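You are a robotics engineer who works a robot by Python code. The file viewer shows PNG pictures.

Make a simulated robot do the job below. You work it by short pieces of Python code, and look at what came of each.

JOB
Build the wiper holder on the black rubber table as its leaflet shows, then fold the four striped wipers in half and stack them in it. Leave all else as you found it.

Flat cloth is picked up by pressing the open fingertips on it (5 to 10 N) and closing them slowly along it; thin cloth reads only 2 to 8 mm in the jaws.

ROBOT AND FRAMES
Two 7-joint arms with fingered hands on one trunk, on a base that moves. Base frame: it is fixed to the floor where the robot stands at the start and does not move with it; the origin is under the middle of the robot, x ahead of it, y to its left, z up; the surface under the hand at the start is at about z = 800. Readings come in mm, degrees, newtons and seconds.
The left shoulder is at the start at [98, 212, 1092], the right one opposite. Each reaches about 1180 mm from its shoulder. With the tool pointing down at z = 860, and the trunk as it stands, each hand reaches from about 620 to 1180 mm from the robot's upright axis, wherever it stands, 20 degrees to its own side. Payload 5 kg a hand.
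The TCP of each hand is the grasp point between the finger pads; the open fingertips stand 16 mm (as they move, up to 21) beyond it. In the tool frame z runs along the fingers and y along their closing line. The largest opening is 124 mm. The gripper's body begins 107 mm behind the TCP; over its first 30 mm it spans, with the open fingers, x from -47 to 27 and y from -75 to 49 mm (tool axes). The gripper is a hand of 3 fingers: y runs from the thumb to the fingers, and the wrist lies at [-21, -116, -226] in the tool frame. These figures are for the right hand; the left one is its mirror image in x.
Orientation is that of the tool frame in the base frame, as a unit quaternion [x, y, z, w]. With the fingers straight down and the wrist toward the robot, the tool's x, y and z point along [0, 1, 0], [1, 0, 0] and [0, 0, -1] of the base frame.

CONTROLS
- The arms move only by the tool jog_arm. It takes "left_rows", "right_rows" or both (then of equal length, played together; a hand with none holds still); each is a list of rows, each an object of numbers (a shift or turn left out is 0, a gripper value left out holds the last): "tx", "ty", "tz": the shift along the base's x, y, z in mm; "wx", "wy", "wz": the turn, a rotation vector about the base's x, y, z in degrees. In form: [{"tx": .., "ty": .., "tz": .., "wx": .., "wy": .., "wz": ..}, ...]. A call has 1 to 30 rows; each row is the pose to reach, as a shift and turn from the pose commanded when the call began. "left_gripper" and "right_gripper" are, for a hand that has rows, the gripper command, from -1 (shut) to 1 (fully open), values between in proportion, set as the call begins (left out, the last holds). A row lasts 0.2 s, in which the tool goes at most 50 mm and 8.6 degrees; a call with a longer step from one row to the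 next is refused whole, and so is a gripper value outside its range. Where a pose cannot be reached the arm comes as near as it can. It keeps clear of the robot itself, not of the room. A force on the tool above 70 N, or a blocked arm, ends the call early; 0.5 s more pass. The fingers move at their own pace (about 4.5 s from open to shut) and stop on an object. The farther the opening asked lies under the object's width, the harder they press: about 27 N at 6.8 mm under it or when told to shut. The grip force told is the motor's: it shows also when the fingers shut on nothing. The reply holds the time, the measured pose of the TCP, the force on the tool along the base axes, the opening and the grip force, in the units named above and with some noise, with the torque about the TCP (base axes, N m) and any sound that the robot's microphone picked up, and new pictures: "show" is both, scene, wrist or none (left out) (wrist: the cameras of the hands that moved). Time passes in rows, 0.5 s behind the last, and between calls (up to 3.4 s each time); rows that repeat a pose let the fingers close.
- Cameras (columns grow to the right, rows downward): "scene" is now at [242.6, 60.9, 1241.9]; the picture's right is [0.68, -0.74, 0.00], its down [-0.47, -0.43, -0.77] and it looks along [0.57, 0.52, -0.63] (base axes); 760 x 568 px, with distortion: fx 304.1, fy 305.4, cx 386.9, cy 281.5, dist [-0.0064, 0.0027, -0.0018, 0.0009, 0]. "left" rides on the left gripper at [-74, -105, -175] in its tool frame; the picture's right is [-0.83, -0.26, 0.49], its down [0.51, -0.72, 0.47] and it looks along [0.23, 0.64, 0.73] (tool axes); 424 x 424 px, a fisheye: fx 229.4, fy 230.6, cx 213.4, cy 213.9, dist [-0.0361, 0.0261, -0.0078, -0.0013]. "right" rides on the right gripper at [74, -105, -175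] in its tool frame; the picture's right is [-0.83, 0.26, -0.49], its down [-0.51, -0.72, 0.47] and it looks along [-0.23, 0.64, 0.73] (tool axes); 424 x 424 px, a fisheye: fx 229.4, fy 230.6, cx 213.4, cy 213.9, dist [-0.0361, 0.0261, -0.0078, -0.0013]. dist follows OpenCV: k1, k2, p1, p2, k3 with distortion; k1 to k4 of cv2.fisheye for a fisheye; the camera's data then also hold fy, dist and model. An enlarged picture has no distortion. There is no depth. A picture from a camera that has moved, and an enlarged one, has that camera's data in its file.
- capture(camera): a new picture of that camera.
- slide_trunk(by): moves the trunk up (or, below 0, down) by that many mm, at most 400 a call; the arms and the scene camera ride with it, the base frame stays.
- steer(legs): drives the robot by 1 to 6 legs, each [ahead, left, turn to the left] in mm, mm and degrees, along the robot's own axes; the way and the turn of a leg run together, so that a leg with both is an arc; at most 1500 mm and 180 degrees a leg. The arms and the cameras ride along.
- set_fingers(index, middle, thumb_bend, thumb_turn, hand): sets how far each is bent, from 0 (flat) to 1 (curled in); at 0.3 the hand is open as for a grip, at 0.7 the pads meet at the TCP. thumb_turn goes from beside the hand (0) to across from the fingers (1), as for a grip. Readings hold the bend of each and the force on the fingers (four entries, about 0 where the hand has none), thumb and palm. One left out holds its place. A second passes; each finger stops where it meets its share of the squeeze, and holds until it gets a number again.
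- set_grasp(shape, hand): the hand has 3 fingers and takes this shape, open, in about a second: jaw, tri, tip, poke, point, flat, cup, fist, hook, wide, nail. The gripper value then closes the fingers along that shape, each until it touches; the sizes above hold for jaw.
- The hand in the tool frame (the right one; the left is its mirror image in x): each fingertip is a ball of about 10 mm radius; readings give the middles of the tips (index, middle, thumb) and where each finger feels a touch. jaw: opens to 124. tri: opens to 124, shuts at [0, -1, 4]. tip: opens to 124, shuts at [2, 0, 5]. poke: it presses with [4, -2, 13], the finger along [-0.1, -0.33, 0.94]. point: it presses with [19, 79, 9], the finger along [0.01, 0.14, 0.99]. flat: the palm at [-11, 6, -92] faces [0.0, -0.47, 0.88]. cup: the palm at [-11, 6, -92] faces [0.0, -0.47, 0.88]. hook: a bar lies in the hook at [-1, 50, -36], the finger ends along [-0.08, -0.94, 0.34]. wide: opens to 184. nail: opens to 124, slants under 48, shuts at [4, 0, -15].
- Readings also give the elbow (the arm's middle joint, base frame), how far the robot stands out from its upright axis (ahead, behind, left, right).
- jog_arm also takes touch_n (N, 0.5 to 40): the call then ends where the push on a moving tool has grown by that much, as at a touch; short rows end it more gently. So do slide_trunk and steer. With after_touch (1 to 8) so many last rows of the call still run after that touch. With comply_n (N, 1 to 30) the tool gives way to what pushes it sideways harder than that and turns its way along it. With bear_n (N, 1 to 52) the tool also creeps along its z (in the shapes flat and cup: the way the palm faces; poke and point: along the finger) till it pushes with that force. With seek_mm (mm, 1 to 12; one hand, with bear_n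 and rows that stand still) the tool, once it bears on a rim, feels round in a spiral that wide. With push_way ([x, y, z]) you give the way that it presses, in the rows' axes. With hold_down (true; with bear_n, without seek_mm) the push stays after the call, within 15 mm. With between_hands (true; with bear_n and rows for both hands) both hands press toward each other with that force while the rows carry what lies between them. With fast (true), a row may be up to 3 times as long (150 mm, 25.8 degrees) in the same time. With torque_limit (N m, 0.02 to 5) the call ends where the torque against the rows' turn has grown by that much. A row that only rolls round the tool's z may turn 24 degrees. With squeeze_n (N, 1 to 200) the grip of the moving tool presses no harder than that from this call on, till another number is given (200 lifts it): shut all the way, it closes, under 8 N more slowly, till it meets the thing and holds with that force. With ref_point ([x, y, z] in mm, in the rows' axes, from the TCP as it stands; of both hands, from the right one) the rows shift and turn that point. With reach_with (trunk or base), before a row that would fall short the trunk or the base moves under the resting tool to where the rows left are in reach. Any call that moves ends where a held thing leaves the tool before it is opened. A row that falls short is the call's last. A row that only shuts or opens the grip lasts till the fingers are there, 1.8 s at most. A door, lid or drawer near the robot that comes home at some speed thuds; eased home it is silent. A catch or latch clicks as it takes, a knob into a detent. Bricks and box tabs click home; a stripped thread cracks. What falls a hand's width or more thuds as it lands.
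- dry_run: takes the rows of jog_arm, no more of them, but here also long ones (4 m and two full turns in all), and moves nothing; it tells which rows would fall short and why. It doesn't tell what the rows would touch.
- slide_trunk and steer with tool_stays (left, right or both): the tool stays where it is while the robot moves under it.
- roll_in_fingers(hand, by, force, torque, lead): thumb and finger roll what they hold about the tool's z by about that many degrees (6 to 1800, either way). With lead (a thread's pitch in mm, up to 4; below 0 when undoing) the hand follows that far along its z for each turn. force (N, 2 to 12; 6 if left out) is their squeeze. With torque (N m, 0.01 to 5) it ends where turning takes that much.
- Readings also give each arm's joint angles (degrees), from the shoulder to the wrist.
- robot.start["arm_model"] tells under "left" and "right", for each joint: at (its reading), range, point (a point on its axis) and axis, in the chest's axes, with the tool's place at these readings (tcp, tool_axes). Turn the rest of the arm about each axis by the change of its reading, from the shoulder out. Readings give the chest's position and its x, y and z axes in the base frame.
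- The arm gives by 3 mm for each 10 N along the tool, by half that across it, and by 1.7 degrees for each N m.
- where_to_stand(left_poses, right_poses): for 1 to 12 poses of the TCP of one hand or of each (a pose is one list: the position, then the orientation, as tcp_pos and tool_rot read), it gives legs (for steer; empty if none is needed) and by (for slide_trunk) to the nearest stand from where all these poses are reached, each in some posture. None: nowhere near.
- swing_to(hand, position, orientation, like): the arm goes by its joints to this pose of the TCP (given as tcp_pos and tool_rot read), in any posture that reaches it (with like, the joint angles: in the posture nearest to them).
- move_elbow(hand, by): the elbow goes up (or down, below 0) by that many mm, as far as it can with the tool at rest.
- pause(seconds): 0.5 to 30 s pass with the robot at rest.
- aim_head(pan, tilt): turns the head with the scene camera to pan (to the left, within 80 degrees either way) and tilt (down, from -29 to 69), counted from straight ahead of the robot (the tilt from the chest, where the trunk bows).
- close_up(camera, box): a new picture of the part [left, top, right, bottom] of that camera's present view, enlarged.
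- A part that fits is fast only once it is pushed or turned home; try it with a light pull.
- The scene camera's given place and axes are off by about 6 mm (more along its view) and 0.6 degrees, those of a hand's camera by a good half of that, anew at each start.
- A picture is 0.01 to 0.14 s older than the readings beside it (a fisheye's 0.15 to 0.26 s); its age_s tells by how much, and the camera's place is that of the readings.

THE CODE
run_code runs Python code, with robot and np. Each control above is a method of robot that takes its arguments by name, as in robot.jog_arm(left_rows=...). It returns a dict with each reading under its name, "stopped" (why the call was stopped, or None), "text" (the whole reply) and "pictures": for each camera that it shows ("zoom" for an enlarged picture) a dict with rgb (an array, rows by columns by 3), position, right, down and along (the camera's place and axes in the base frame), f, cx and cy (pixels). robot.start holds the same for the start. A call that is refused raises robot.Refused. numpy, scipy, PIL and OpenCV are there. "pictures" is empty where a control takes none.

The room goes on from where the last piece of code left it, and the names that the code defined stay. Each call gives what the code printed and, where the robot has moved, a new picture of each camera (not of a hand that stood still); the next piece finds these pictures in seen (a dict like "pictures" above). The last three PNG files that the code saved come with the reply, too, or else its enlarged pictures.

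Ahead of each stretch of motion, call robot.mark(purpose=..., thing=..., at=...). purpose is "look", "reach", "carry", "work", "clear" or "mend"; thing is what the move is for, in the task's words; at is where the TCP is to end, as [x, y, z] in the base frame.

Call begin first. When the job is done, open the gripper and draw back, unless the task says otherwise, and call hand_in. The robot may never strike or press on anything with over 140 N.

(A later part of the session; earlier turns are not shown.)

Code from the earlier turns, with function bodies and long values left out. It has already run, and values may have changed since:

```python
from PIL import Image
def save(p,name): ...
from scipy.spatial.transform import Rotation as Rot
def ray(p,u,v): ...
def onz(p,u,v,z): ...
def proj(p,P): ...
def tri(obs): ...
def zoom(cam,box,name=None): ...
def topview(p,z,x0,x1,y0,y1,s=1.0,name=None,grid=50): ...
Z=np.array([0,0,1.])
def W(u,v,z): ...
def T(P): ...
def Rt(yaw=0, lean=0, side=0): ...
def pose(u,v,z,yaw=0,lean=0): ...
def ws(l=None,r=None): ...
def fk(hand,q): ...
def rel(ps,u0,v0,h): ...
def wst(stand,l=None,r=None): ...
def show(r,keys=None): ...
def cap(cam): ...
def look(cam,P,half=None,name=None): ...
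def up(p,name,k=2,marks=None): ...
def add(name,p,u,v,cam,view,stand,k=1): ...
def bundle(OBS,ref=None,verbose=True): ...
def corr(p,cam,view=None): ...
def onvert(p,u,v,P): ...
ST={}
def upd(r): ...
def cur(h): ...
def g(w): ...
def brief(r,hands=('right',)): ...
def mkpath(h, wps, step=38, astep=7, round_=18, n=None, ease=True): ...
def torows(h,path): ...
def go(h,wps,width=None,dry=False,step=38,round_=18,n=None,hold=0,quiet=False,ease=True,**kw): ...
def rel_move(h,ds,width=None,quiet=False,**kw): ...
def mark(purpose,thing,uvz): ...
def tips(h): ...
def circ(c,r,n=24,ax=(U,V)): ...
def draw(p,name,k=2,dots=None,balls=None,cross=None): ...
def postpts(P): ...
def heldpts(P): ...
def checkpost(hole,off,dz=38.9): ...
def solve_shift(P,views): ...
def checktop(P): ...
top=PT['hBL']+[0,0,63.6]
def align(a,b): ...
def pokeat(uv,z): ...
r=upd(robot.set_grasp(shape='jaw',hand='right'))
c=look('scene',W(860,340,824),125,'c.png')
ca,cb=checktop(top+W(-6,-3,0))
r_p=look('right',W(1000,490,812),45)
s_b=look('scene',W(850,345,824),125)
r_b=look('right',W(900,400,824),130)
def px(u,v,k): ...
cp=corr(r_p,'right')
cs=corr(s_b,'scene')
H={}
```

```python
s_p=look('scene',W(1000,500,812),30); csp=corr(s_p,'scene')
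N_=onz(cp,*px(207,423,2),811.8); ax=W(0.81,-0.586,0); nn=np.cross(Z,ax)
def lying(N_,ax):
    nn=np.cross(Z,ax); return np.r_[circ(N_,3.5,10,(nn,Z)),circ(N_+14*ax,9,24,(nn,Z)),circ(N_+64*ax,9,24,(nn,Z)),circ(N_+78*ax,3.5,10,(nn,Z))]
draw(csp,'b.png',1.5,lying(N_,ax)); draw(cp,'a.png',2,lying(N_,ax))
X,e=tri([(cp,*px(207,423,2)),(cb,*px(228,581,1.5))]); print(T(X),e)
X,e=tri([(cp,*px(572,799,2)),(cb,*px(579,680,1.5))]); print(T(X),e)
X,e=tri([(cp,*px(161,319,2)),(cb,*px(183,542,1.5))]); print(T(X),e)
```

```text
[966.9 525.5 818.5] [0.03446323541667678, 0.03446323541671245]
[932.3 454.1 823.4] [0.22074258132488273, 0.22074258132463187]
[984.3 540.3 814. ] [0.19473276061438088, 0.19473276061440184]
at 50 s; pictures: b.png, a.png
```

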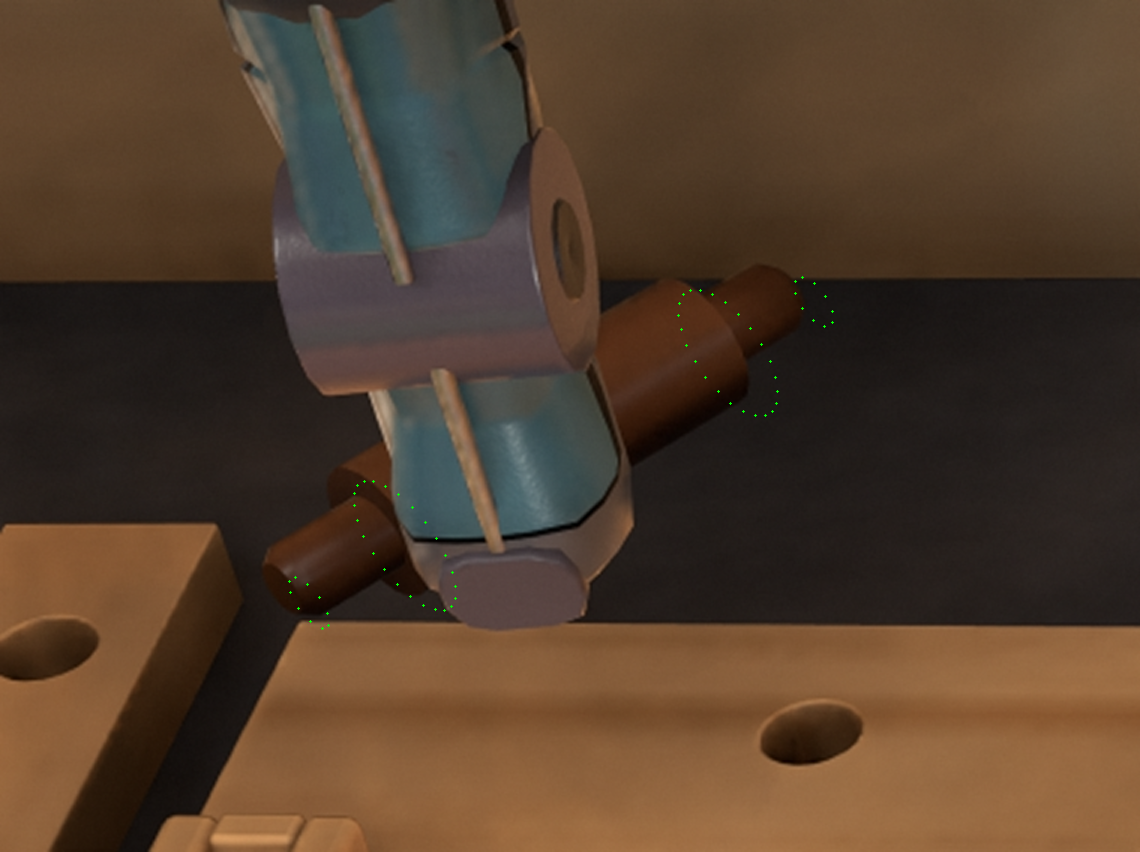

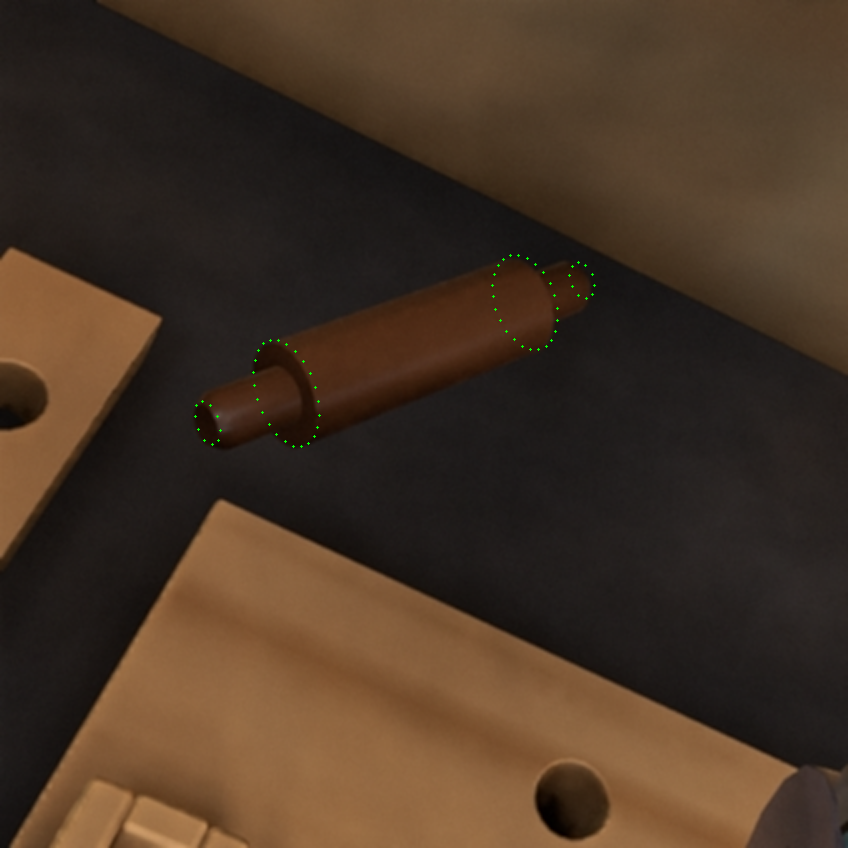

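```python
r=upd(robot.pause(seconds=0.5)); brief(r)
r_p=look('right',W(1000,490,812),45); cp=corr(r_p,'right')
s_p=look('scene',W(1000,500,812),30); csp=corr(s_p,'scene')
draw(csp,'b.png',1.5,lying(N_,ax)); draw(cp,'a.png',2,lying(N_,ax))
s_b=look('scene',W(850,345,824),125); up(s_b,'c.png',1.5)
```

```text
t 50.4 stopped: None
  right uvz [936.3 450.8 927.1] rot [  3.4 -16.5   0.2] F [-0.1  0.   0.4] Tq [-0.03, 0.03, -0.01] w 118.5 gf 0.0 tips [[7.9, 70.1, 4.7], [-14.9, 72.1, 5.0], [-0.5, -71.6, 1.9]] ff [0.0, 0.0, 0.0, 0.0, 0.1, 0.0] q [130.3, 11.3, -92.7, 101.8, 40.2, -85.9, 94.4]
at 50 s; pictures: scene, b.png, a.png, c.png
```

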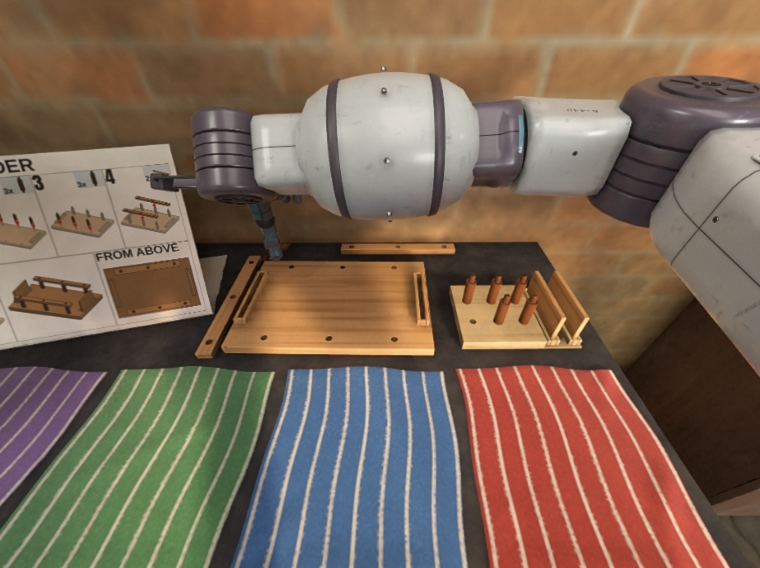

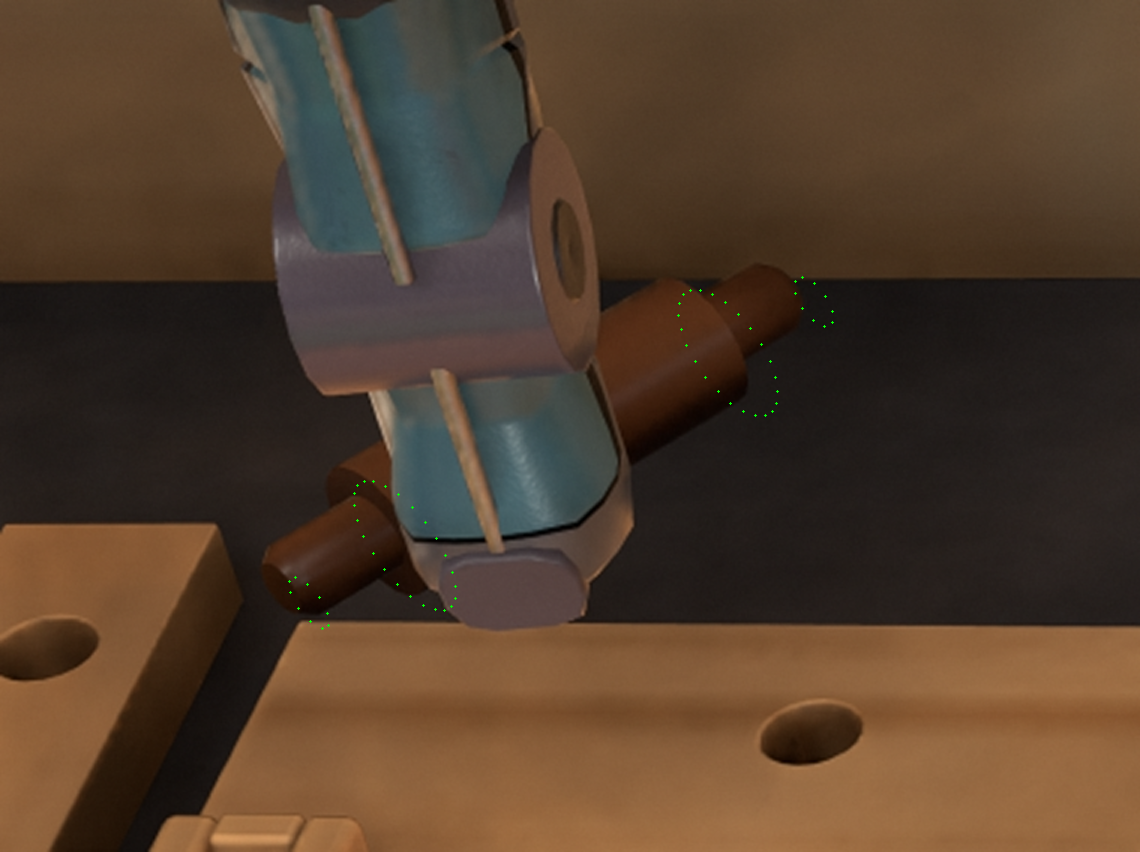

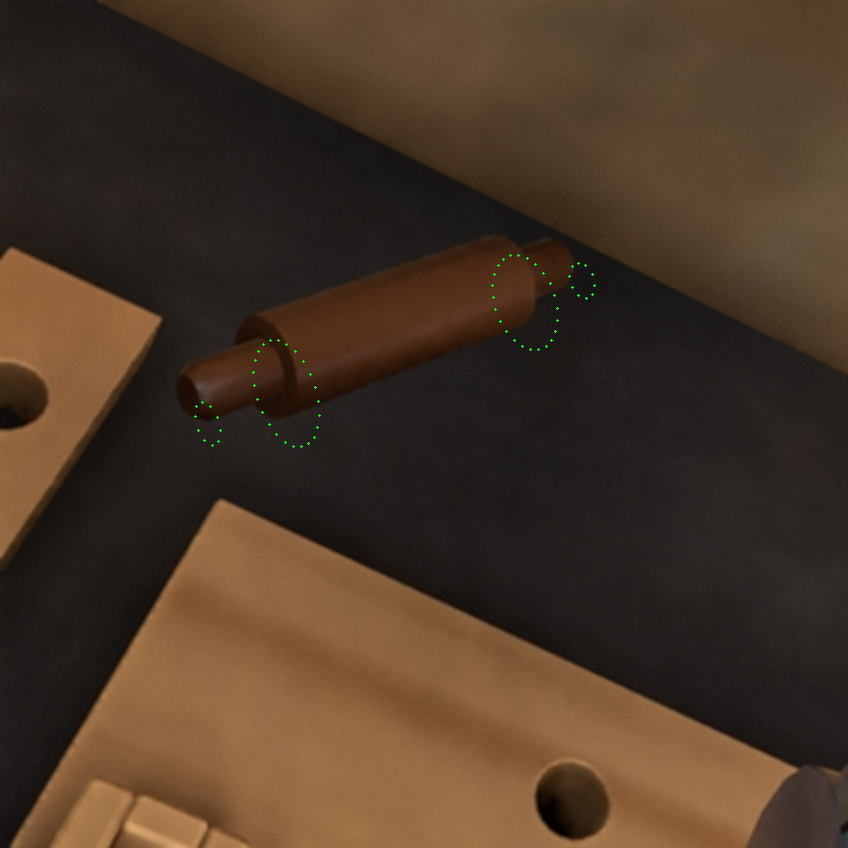

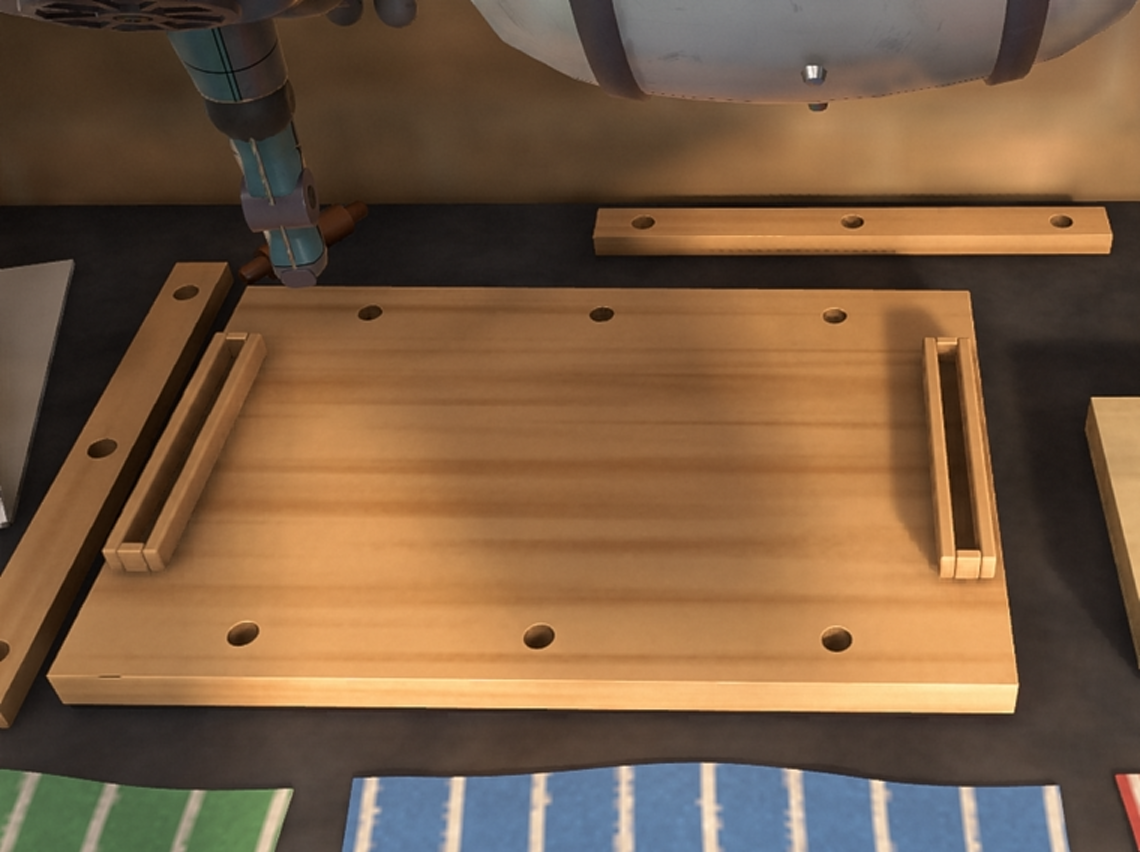

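```python
N_,e=tri([(cp,*px(187,391,2)),(csp,*px(281,585,1.5))]); print(T(N_),e)
N_=onz(cp,*px(187,391,2),811.8); print(T(N_))
ax=W(np.cos(np.radians(36.8)),-np.sin(np.radians(36.8)),0)
draw(csp,'b.png',1.5,lying(N_,ax)); draw(cp,'a.png',2,lying(N_,ax))
def frame(x,z):
    x=np.array(x)/np.linalg.norm(x); z=np.array(z)-x*(x@np.array(z)); z/=np.linalg.norm(z); return Rot.from_matrix(np.array([x,np.cross(z,x),z]).T)
tl=12
Rpick=frame(-ax,-Z)*Rot.from_euler('y',-tl,degrees=True)
print('pick x,z',T(Rpick.apply([1,0,0]))*100,T(Rpick.apply([0,0,1]))*100)
def Rins(yaw): return frame(Z,W(np.cos(np.radians(yaw)),np.sin(np.radians(yaw)),0))*Rot.from_euler('y',-tl,degrees=True)
for yaw in (20,35,50,65,80):
    Ri=Rins(yaw); print(yaw,np.degrees((Ri*Rpick.inv()).magnitude()),'wrist',T(W(932,454,857)+Ri.apply([-21,-116,-226])))
    x=robot.dry_run(right_rows=torows('right',[(W(998,514,818),Rpick),(W(990,510,900),Rpick),(W(932,454,920),Ri),(W(932,454,857),Ri)])); print(x['text'])
print(x.keys())
```

```text
[976.6 531.  810.7] [0.17020228341529703, 0.17020228341507748]
[975.5 531.1 811.8]
pick x,z [-78.3  58.6 -20.8] [ 16.6 -12.5 -97.8]
20 140.6946995127614 wrist [680.5 485.9 883.4]
every row is in reach
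right fingertips at the last pose, as now bent (base frame): [[874.0, 558.0, 864.0], [872.0, 555.0, 840.0], [799.0, 679.0, 857.0]]
35 131.00823228533798 wrist [680.8 419.7 883.4]
every row is in reach
right fingertips at the last pose, as now bent (base frame): [[888.0, 571.0, 864.0], [886.0, 566.0, 840.0], [784.0, 668.0, 857.0]]
50 121.86440117705878 wrist [698.2 355.9 883.4]
every row is in reach
right fingertips at the last pose, as now bent (base frame): [[898.0, 586.0, 864.0], [897.0, 582.0, 840.0], [773.0, 653.0, 857.0]]
65 113.43771854052717 wrist [731.6 298.7 883.4]
every row is in reach
right fingertips at the last pose, as now bent (base frame): [[903.0, 604.0, 864.0], [904.0, 599.0, 840.0], [765.0, 636.0, 857.0]]
80 105.93586802920217 wrist [778.6 252.1 883.4]
every row is in reach
right fingertips at the last pose, as now bent (base frame): [[904.0, 622.0, 864.0], [906.0, 618.0, 840.0], [762.0, 617.0, 857.0]]
dict_keys(['stopped', 'text', 'every row is in reach', 'right fingertips at the last pose, as now bent (base frame)', 'pictures'])
at 50 s; pictures: scene, b.png, a.png
```

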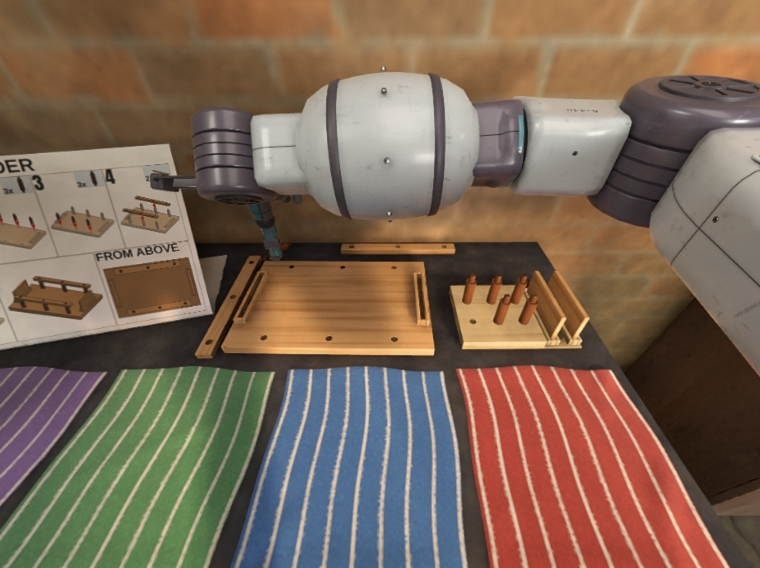

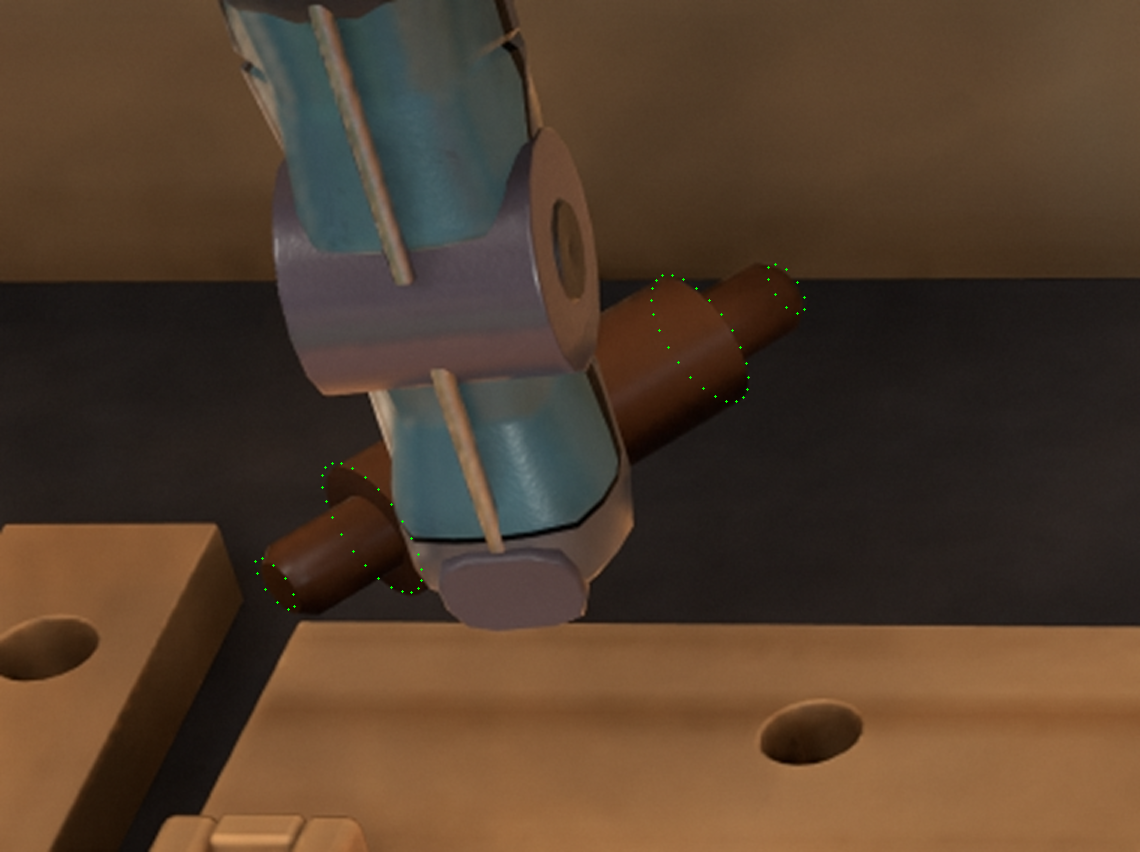

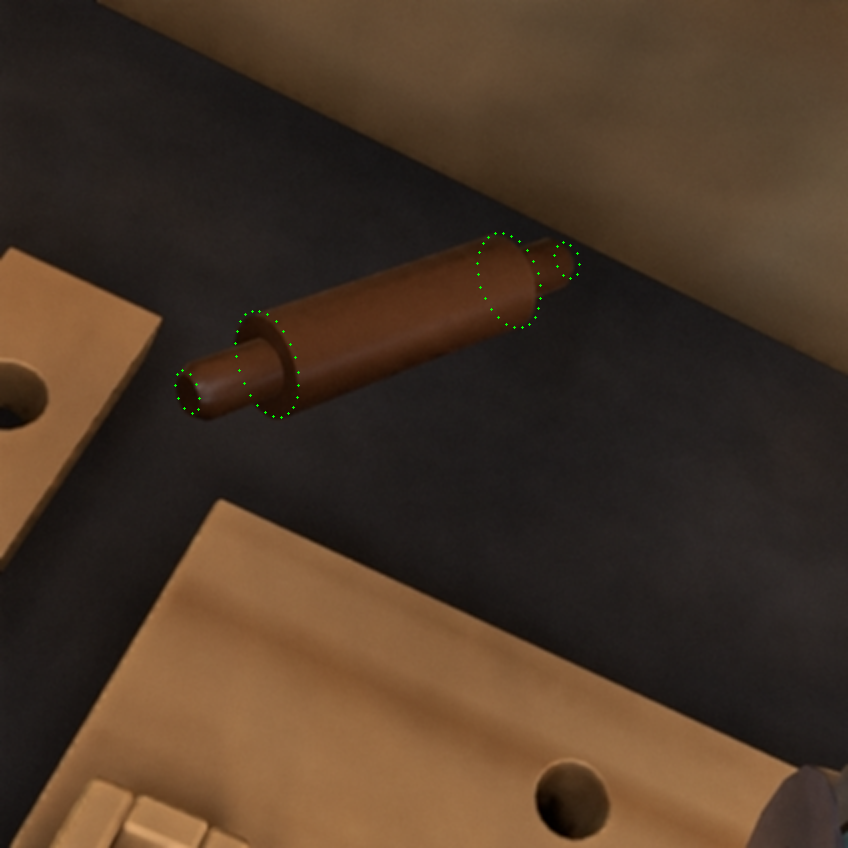

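```python
N_=W(976.2,530.8,811.2)
gp=T(N_+32*ax); print(gp)
mark('mend','fallen post 1',(gp[0],gp[1],817))
r=go('right',[((985,505,885),Rpick),((gp[0]-3,gp[1]+2,838),Rpick)],width=32,n=19,round_=10)
a=look('right',N_+35*ax,45); ca=corr(a,'right'); draw(ca,'a.png',2,lying(N_,ax),tips('right'))
b=look('scene',N_+35*ax+[0,0,20],45); cb=corr(b,'scene'); draw(cb,'b.png',1.5,lying(N_,ax),tips('right'));
```

```text
[1001.8  511.6  811.2]
t 54.6 stopped: None
  right uvz [999.5 513.9 837.6] rot [-11.1  -5.5  52.9] F [ 0.4 -0.4 -0.1] Tq [0.04, 0.06, 0.05] w 32.3 gf 0.1 tips [[8.3, 24.9, 5.1], [-15.2, 26.0, 4.5], [0.6, -27.0, 2.9]] ff [0.0, 0.0, 0.0, 0.0, 0.0, 0.0] q [127.9, 4.4, -96.6, 75.7, 68.3, -53.3, 23.4]
  > right joints allow a turn about the tool's z of: [120.0, -80.0]
at 55 s; pictures: scene, right, a.png, b.png
```

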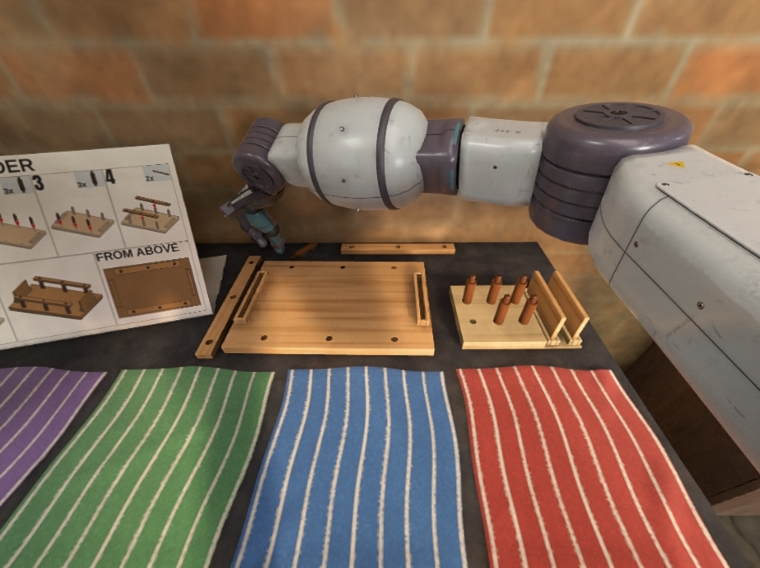

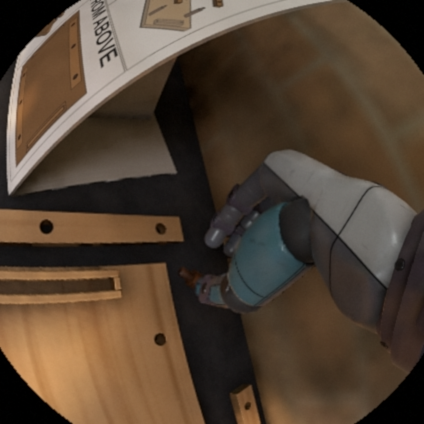

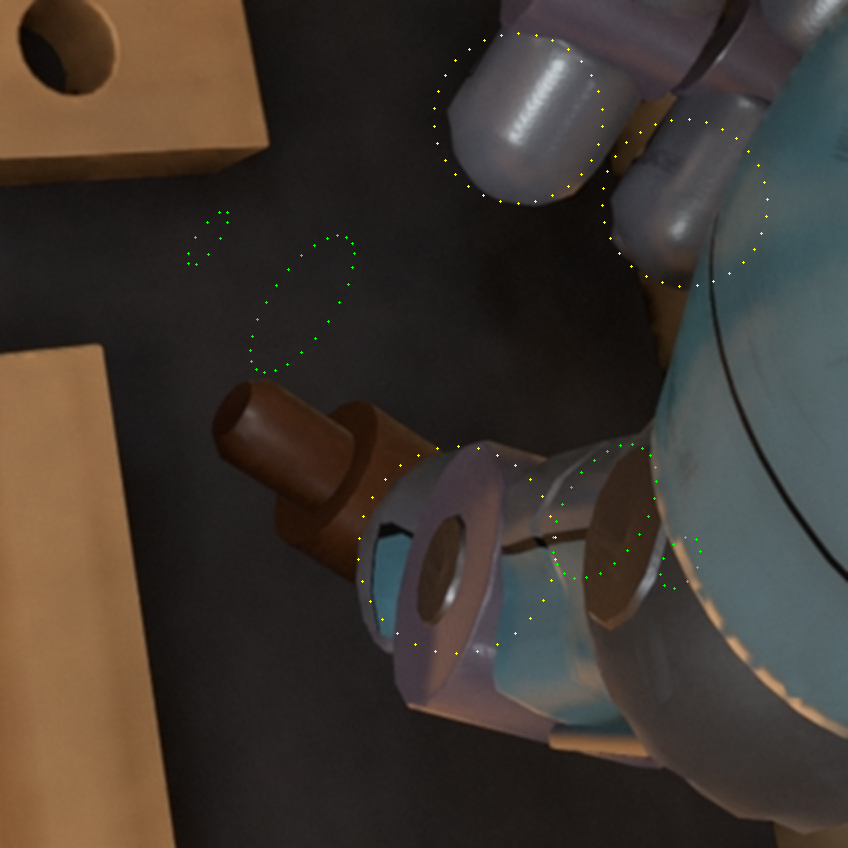

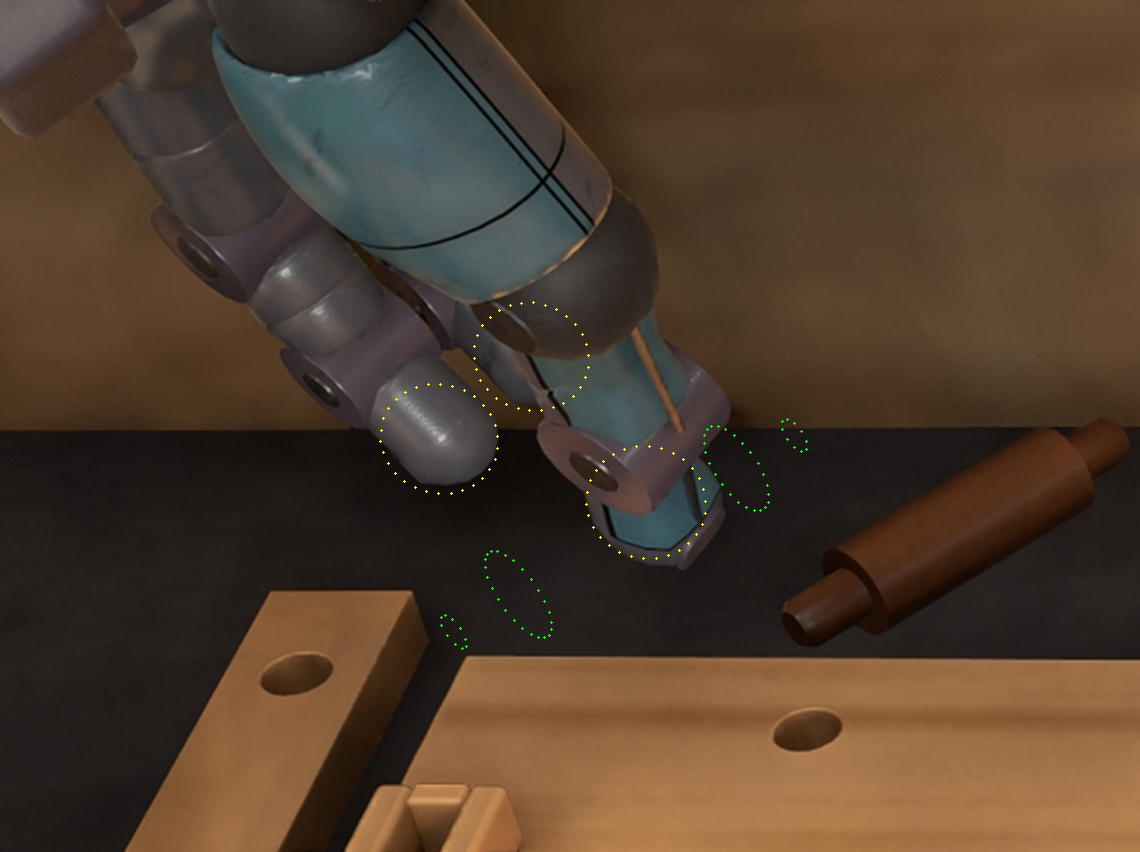

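```python
ims=[]
for i in range(3):
    r=upd(robot.pause(seconds=1.0))
    b=look('scene',W(990,400,811),80); ims.append(b['rgb'][150:450]); print(r['clock'])
Image.fromarray(np.vstack(ims)).save('a.png')
```

```text
55.6
56.6
57.6
at 58 s; pictures: scene, a.png
```

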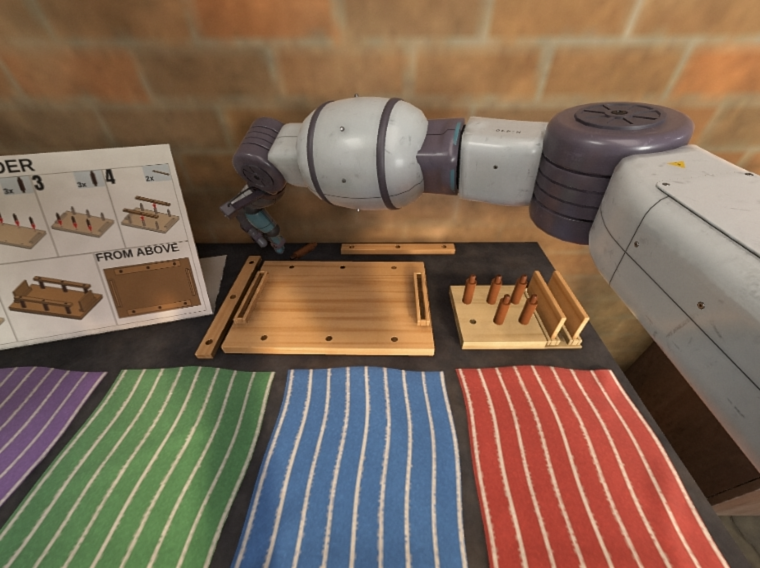

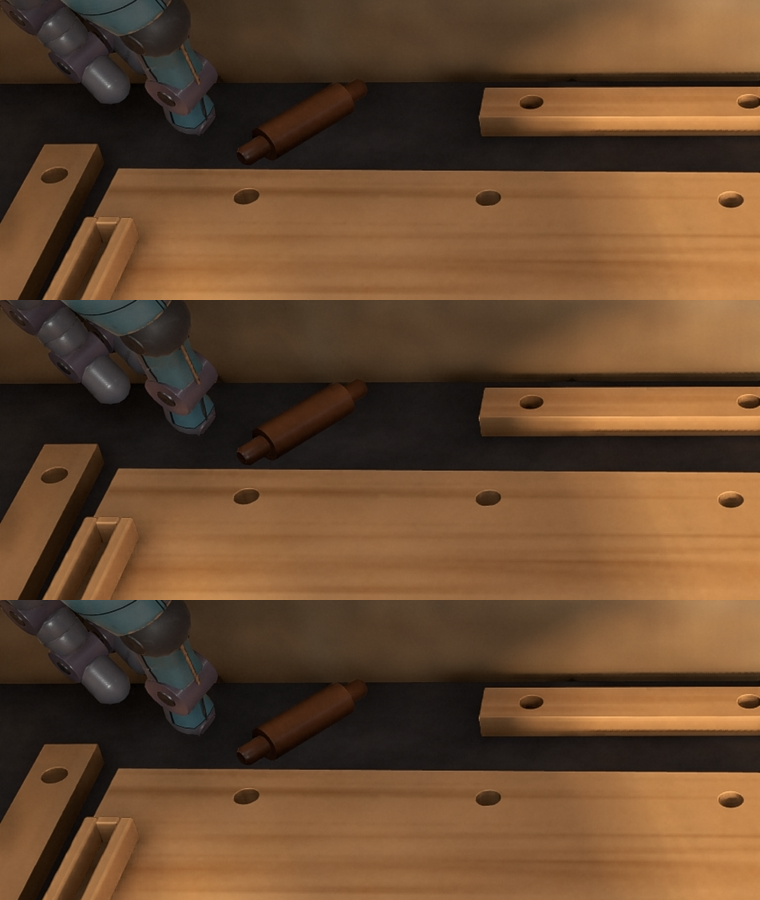

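```python
N_=onz(cb,*px(795,626,1.5),811.2); F_=onz(cb,*px(1115,436,1.5),811.2); print(T(N_),T(F_),np.degrees(np.arctan2(*(T(F_-N_)[[1,0]]))))
ax=(F_-N_)/np.linalg.norm(F_-N_)
a=look('right',N_+35*ax,55); ca=corr(a,'right'); draw(ca,'a.png',2,lying(N_,ax),tips('right'))
b=look('scene',N_+35*ax,35); cb=corr(b,'scene'); draw(cb,'b.png',1.5,lying(N_,ax),tips('right'));
```

```text
[977.8 469.4 811.2] [1038.2  422.   811.2] -38.108589347695606
at 58 s; pictures: a.png, b.png
```

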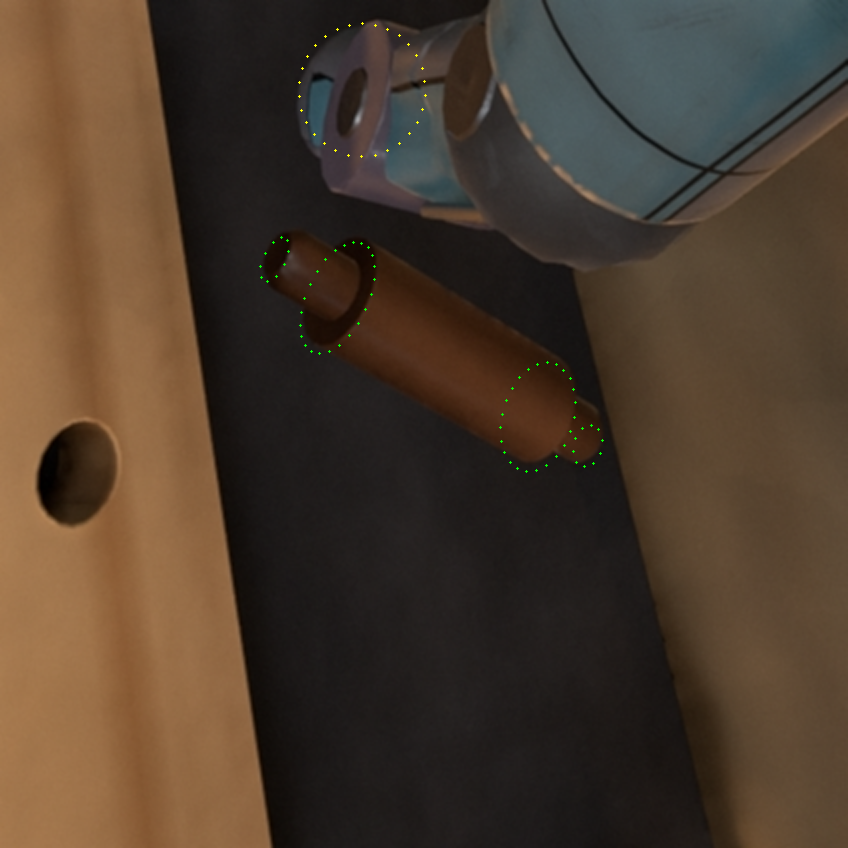

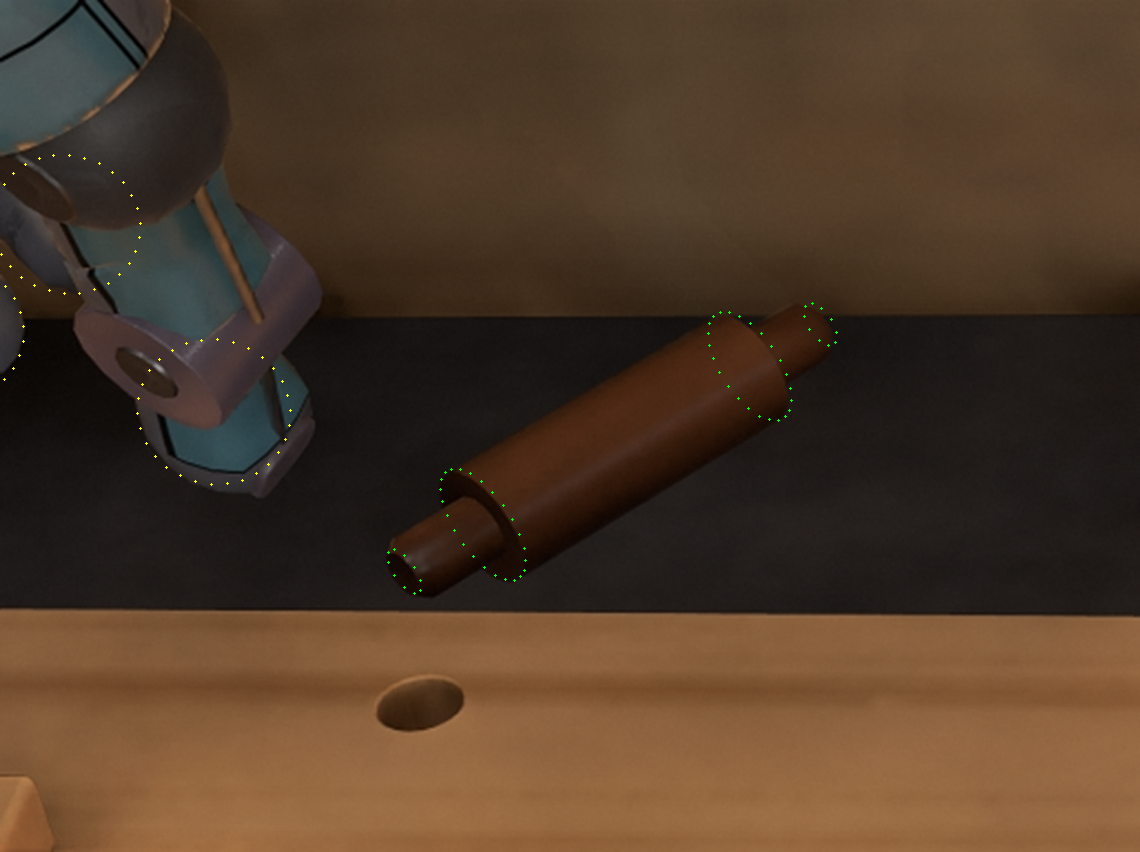

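```python
Rpick=frame(-ax,-Z)*Rot.from_euler('y',-tl,degrees=True)
gp=T(N_+31*ax); print(gp)
mark('mend','fallen post 1',(gp[0],gp[1],817))
r=go('right',[((gp[0]-1,gp[1]+35,847),Rpick),((gp[0],gp[1]+0.5,845),Rpick),((gp[0],gp[1]+0.5,828),Rpick)],step=16,round_=5,quiet=True)
r=rel_move('right',[(0,0,-z) for z in (4,8,11,13,15)],touch_n=3)
a=look('right',N_+35*ax,45); ca=corr(a,'right'); draw(ca,'a.png',2,lying(N_,ax),tips('right'))
b=look('scene',N_+35*ax,35); cb=corr(b,'scene'); draw(cb,'b.png',1.5,lying(N_,ax),tips('right')); print([T(t) for t in tips('right')])
```

```text
[1002.2  450.3  811.2]
t 61.0 stopped: stopped in row 5 (right hand): the force on the tool changed by as much as was asked; the commanded pose now lies on the row's line, as far along as the tool got
  right uvz [1002.4  450.5  818.6] rot [-11.1  -5.6  51.8] F [ 0.3 -0.5  0.7] Tq [0.03, 0.01, 0.01] w 33.0 gf 0.0 tips [[8.6, 25.0, 4.7], [-15.2, 26.0, 4.5], [0.6, -27.0, 2.9]] ff [0.8, 0.0, 0.0, 0.0, 0.0, 0.0] q [127.5, 11.3, -98.1, 81.9, 66.5, -51.7, 24.8]
  > right joints allow a turn about the tool's z of: [140.0, -100.0]
  > stopped in row 5 (right hand): the force on the tool changed by as much as was asked; the commanded pose now lies on the row's line, as far along as the tool got
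[array([1011.9,  474.8,  812.3]), array([1030.8,  461.3,  817.4]), array([985.8, 429.2, 815.6])]
at 61 s; pictures: scene, right, a.png, b.png
```

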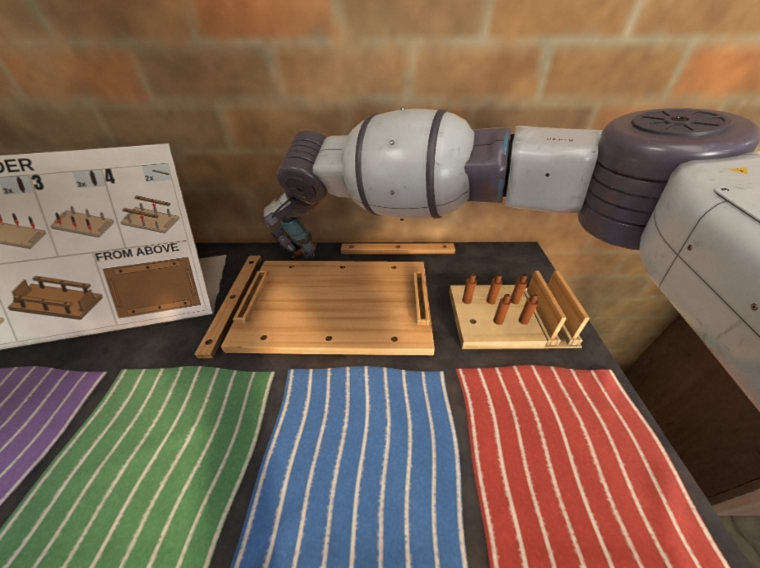

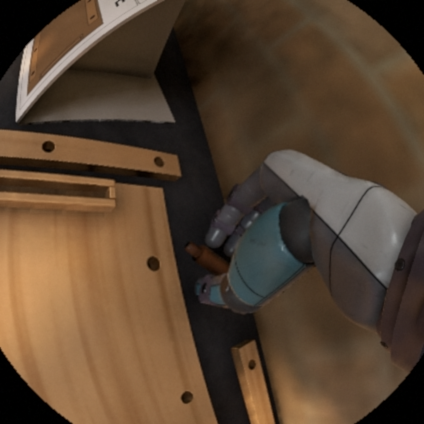

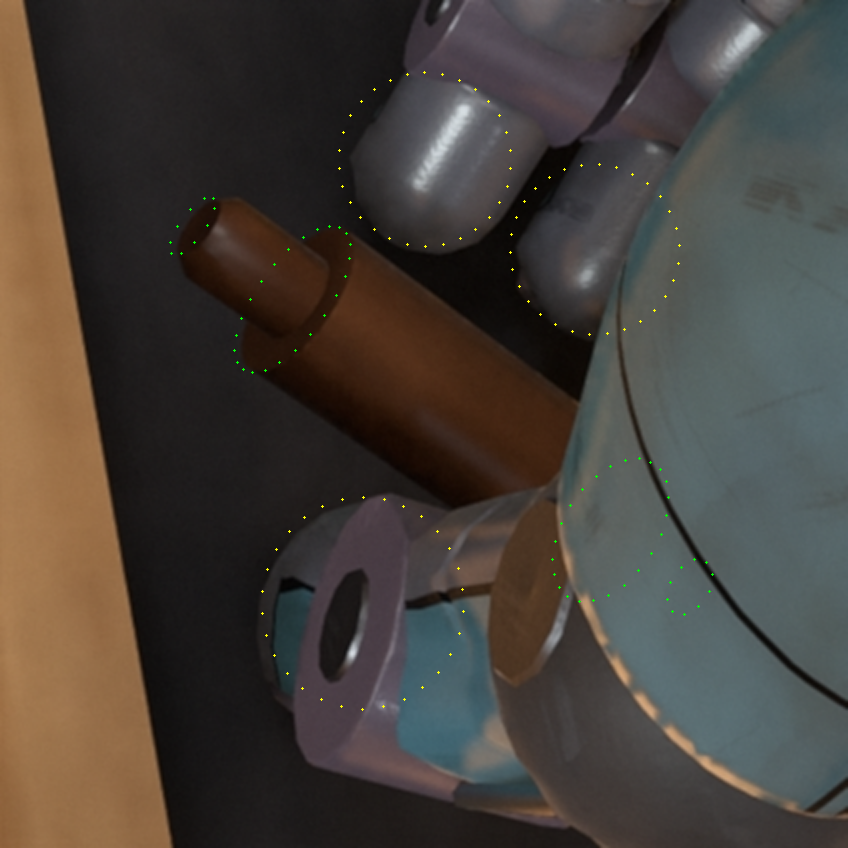

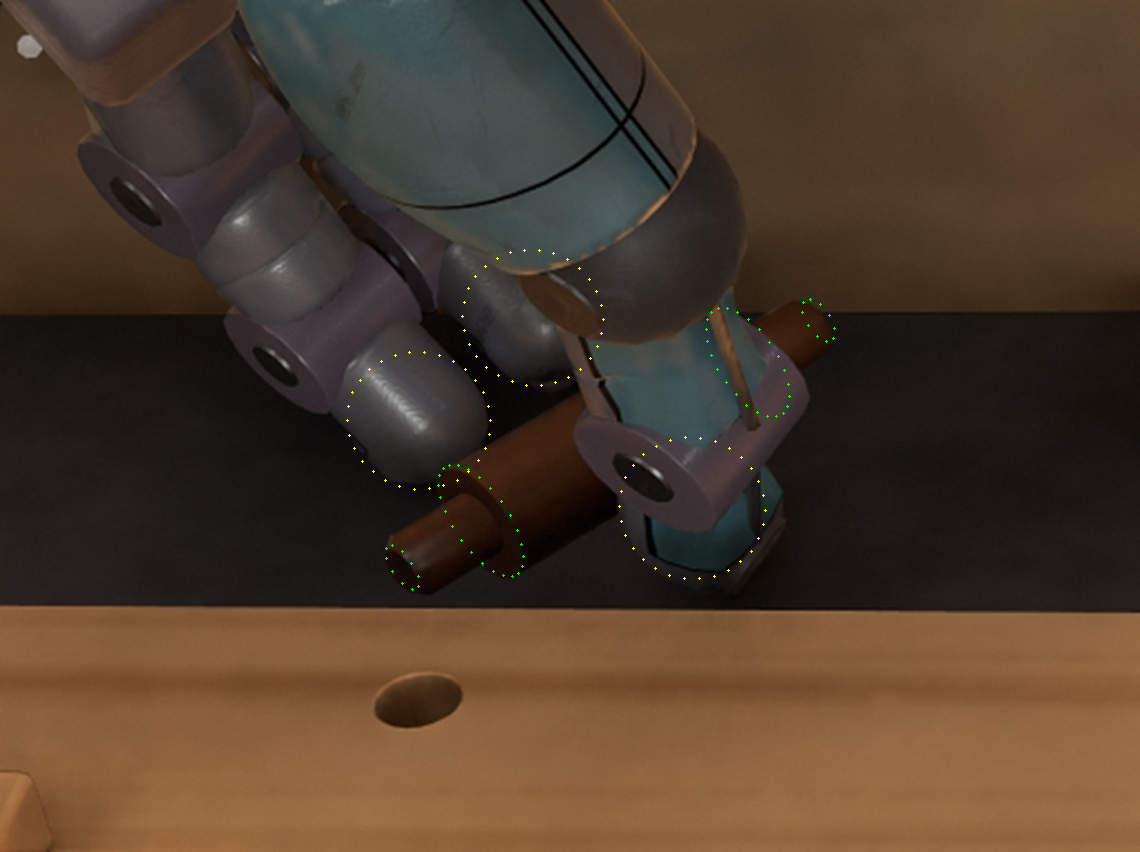

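```python
Rq=frame(-ax,-Z)*Rot.from_euler('y',-10,degrees=True)*Rot.from_euler('x',-3,degrees=True)
tp=np.array(ST['right_fingertips'])
p,_=cur('right'); zt=Rq.apply(tp)[:,2]; print(zt)
tg=T(p); tg[2]=812.4-zt[0]; print(tg,tg[2]+zt)
assert abs(zt[2]-zt[0])<2
r=go('right',[(tuple(tg),Rq)],n=2,width=0,hold=9,squeeze_n=12)
a=look('right',N_+35*ax,45); ca=corr(a,'right'); draw(ca,'a.png',2,lying(N_,ax),tips('right'))
b=look('scene',N_+35*ax,35); cb=corr(b,'scene'); draw(cb,'b.png',1.5,lying(N_,ax),tips('right')); print([T(t) for t in tips('right')])
```

```text
[-4.8 -0.4 -4.3]
[1002.4  450.5  817.2] [812.4 816.8 812.9]
t 63.4 stopped: None
  right uvz [1001.6  450.2  818.3] rot [-8.2 -7.  51.6] F [-0.3 -0.2  2.7] Tq [-0.04, 0.05, 0.02] w 10.6 gf 11.6 tips [[8.1, 13.8, 4.5], [-16.0, 13.4, 4.5], [0.0, -16.8, 4.3]] ff [7.1, 3.3, 0.0, 0.0, 9.9, 0.0] q [126.4, 12.8, -97.2, 83.1, 65.5, -49.4, 25.9]
  > right joints allow a turn about the tool's z of: [150.0, -100.0]
[array([1004.6,  465.7,  813.1]), array([1022.9,  450.6,  817.3]), array([992. , 436.7, 813.3])]
at 63 s; pictures: scene, right, a.png, b.png
```

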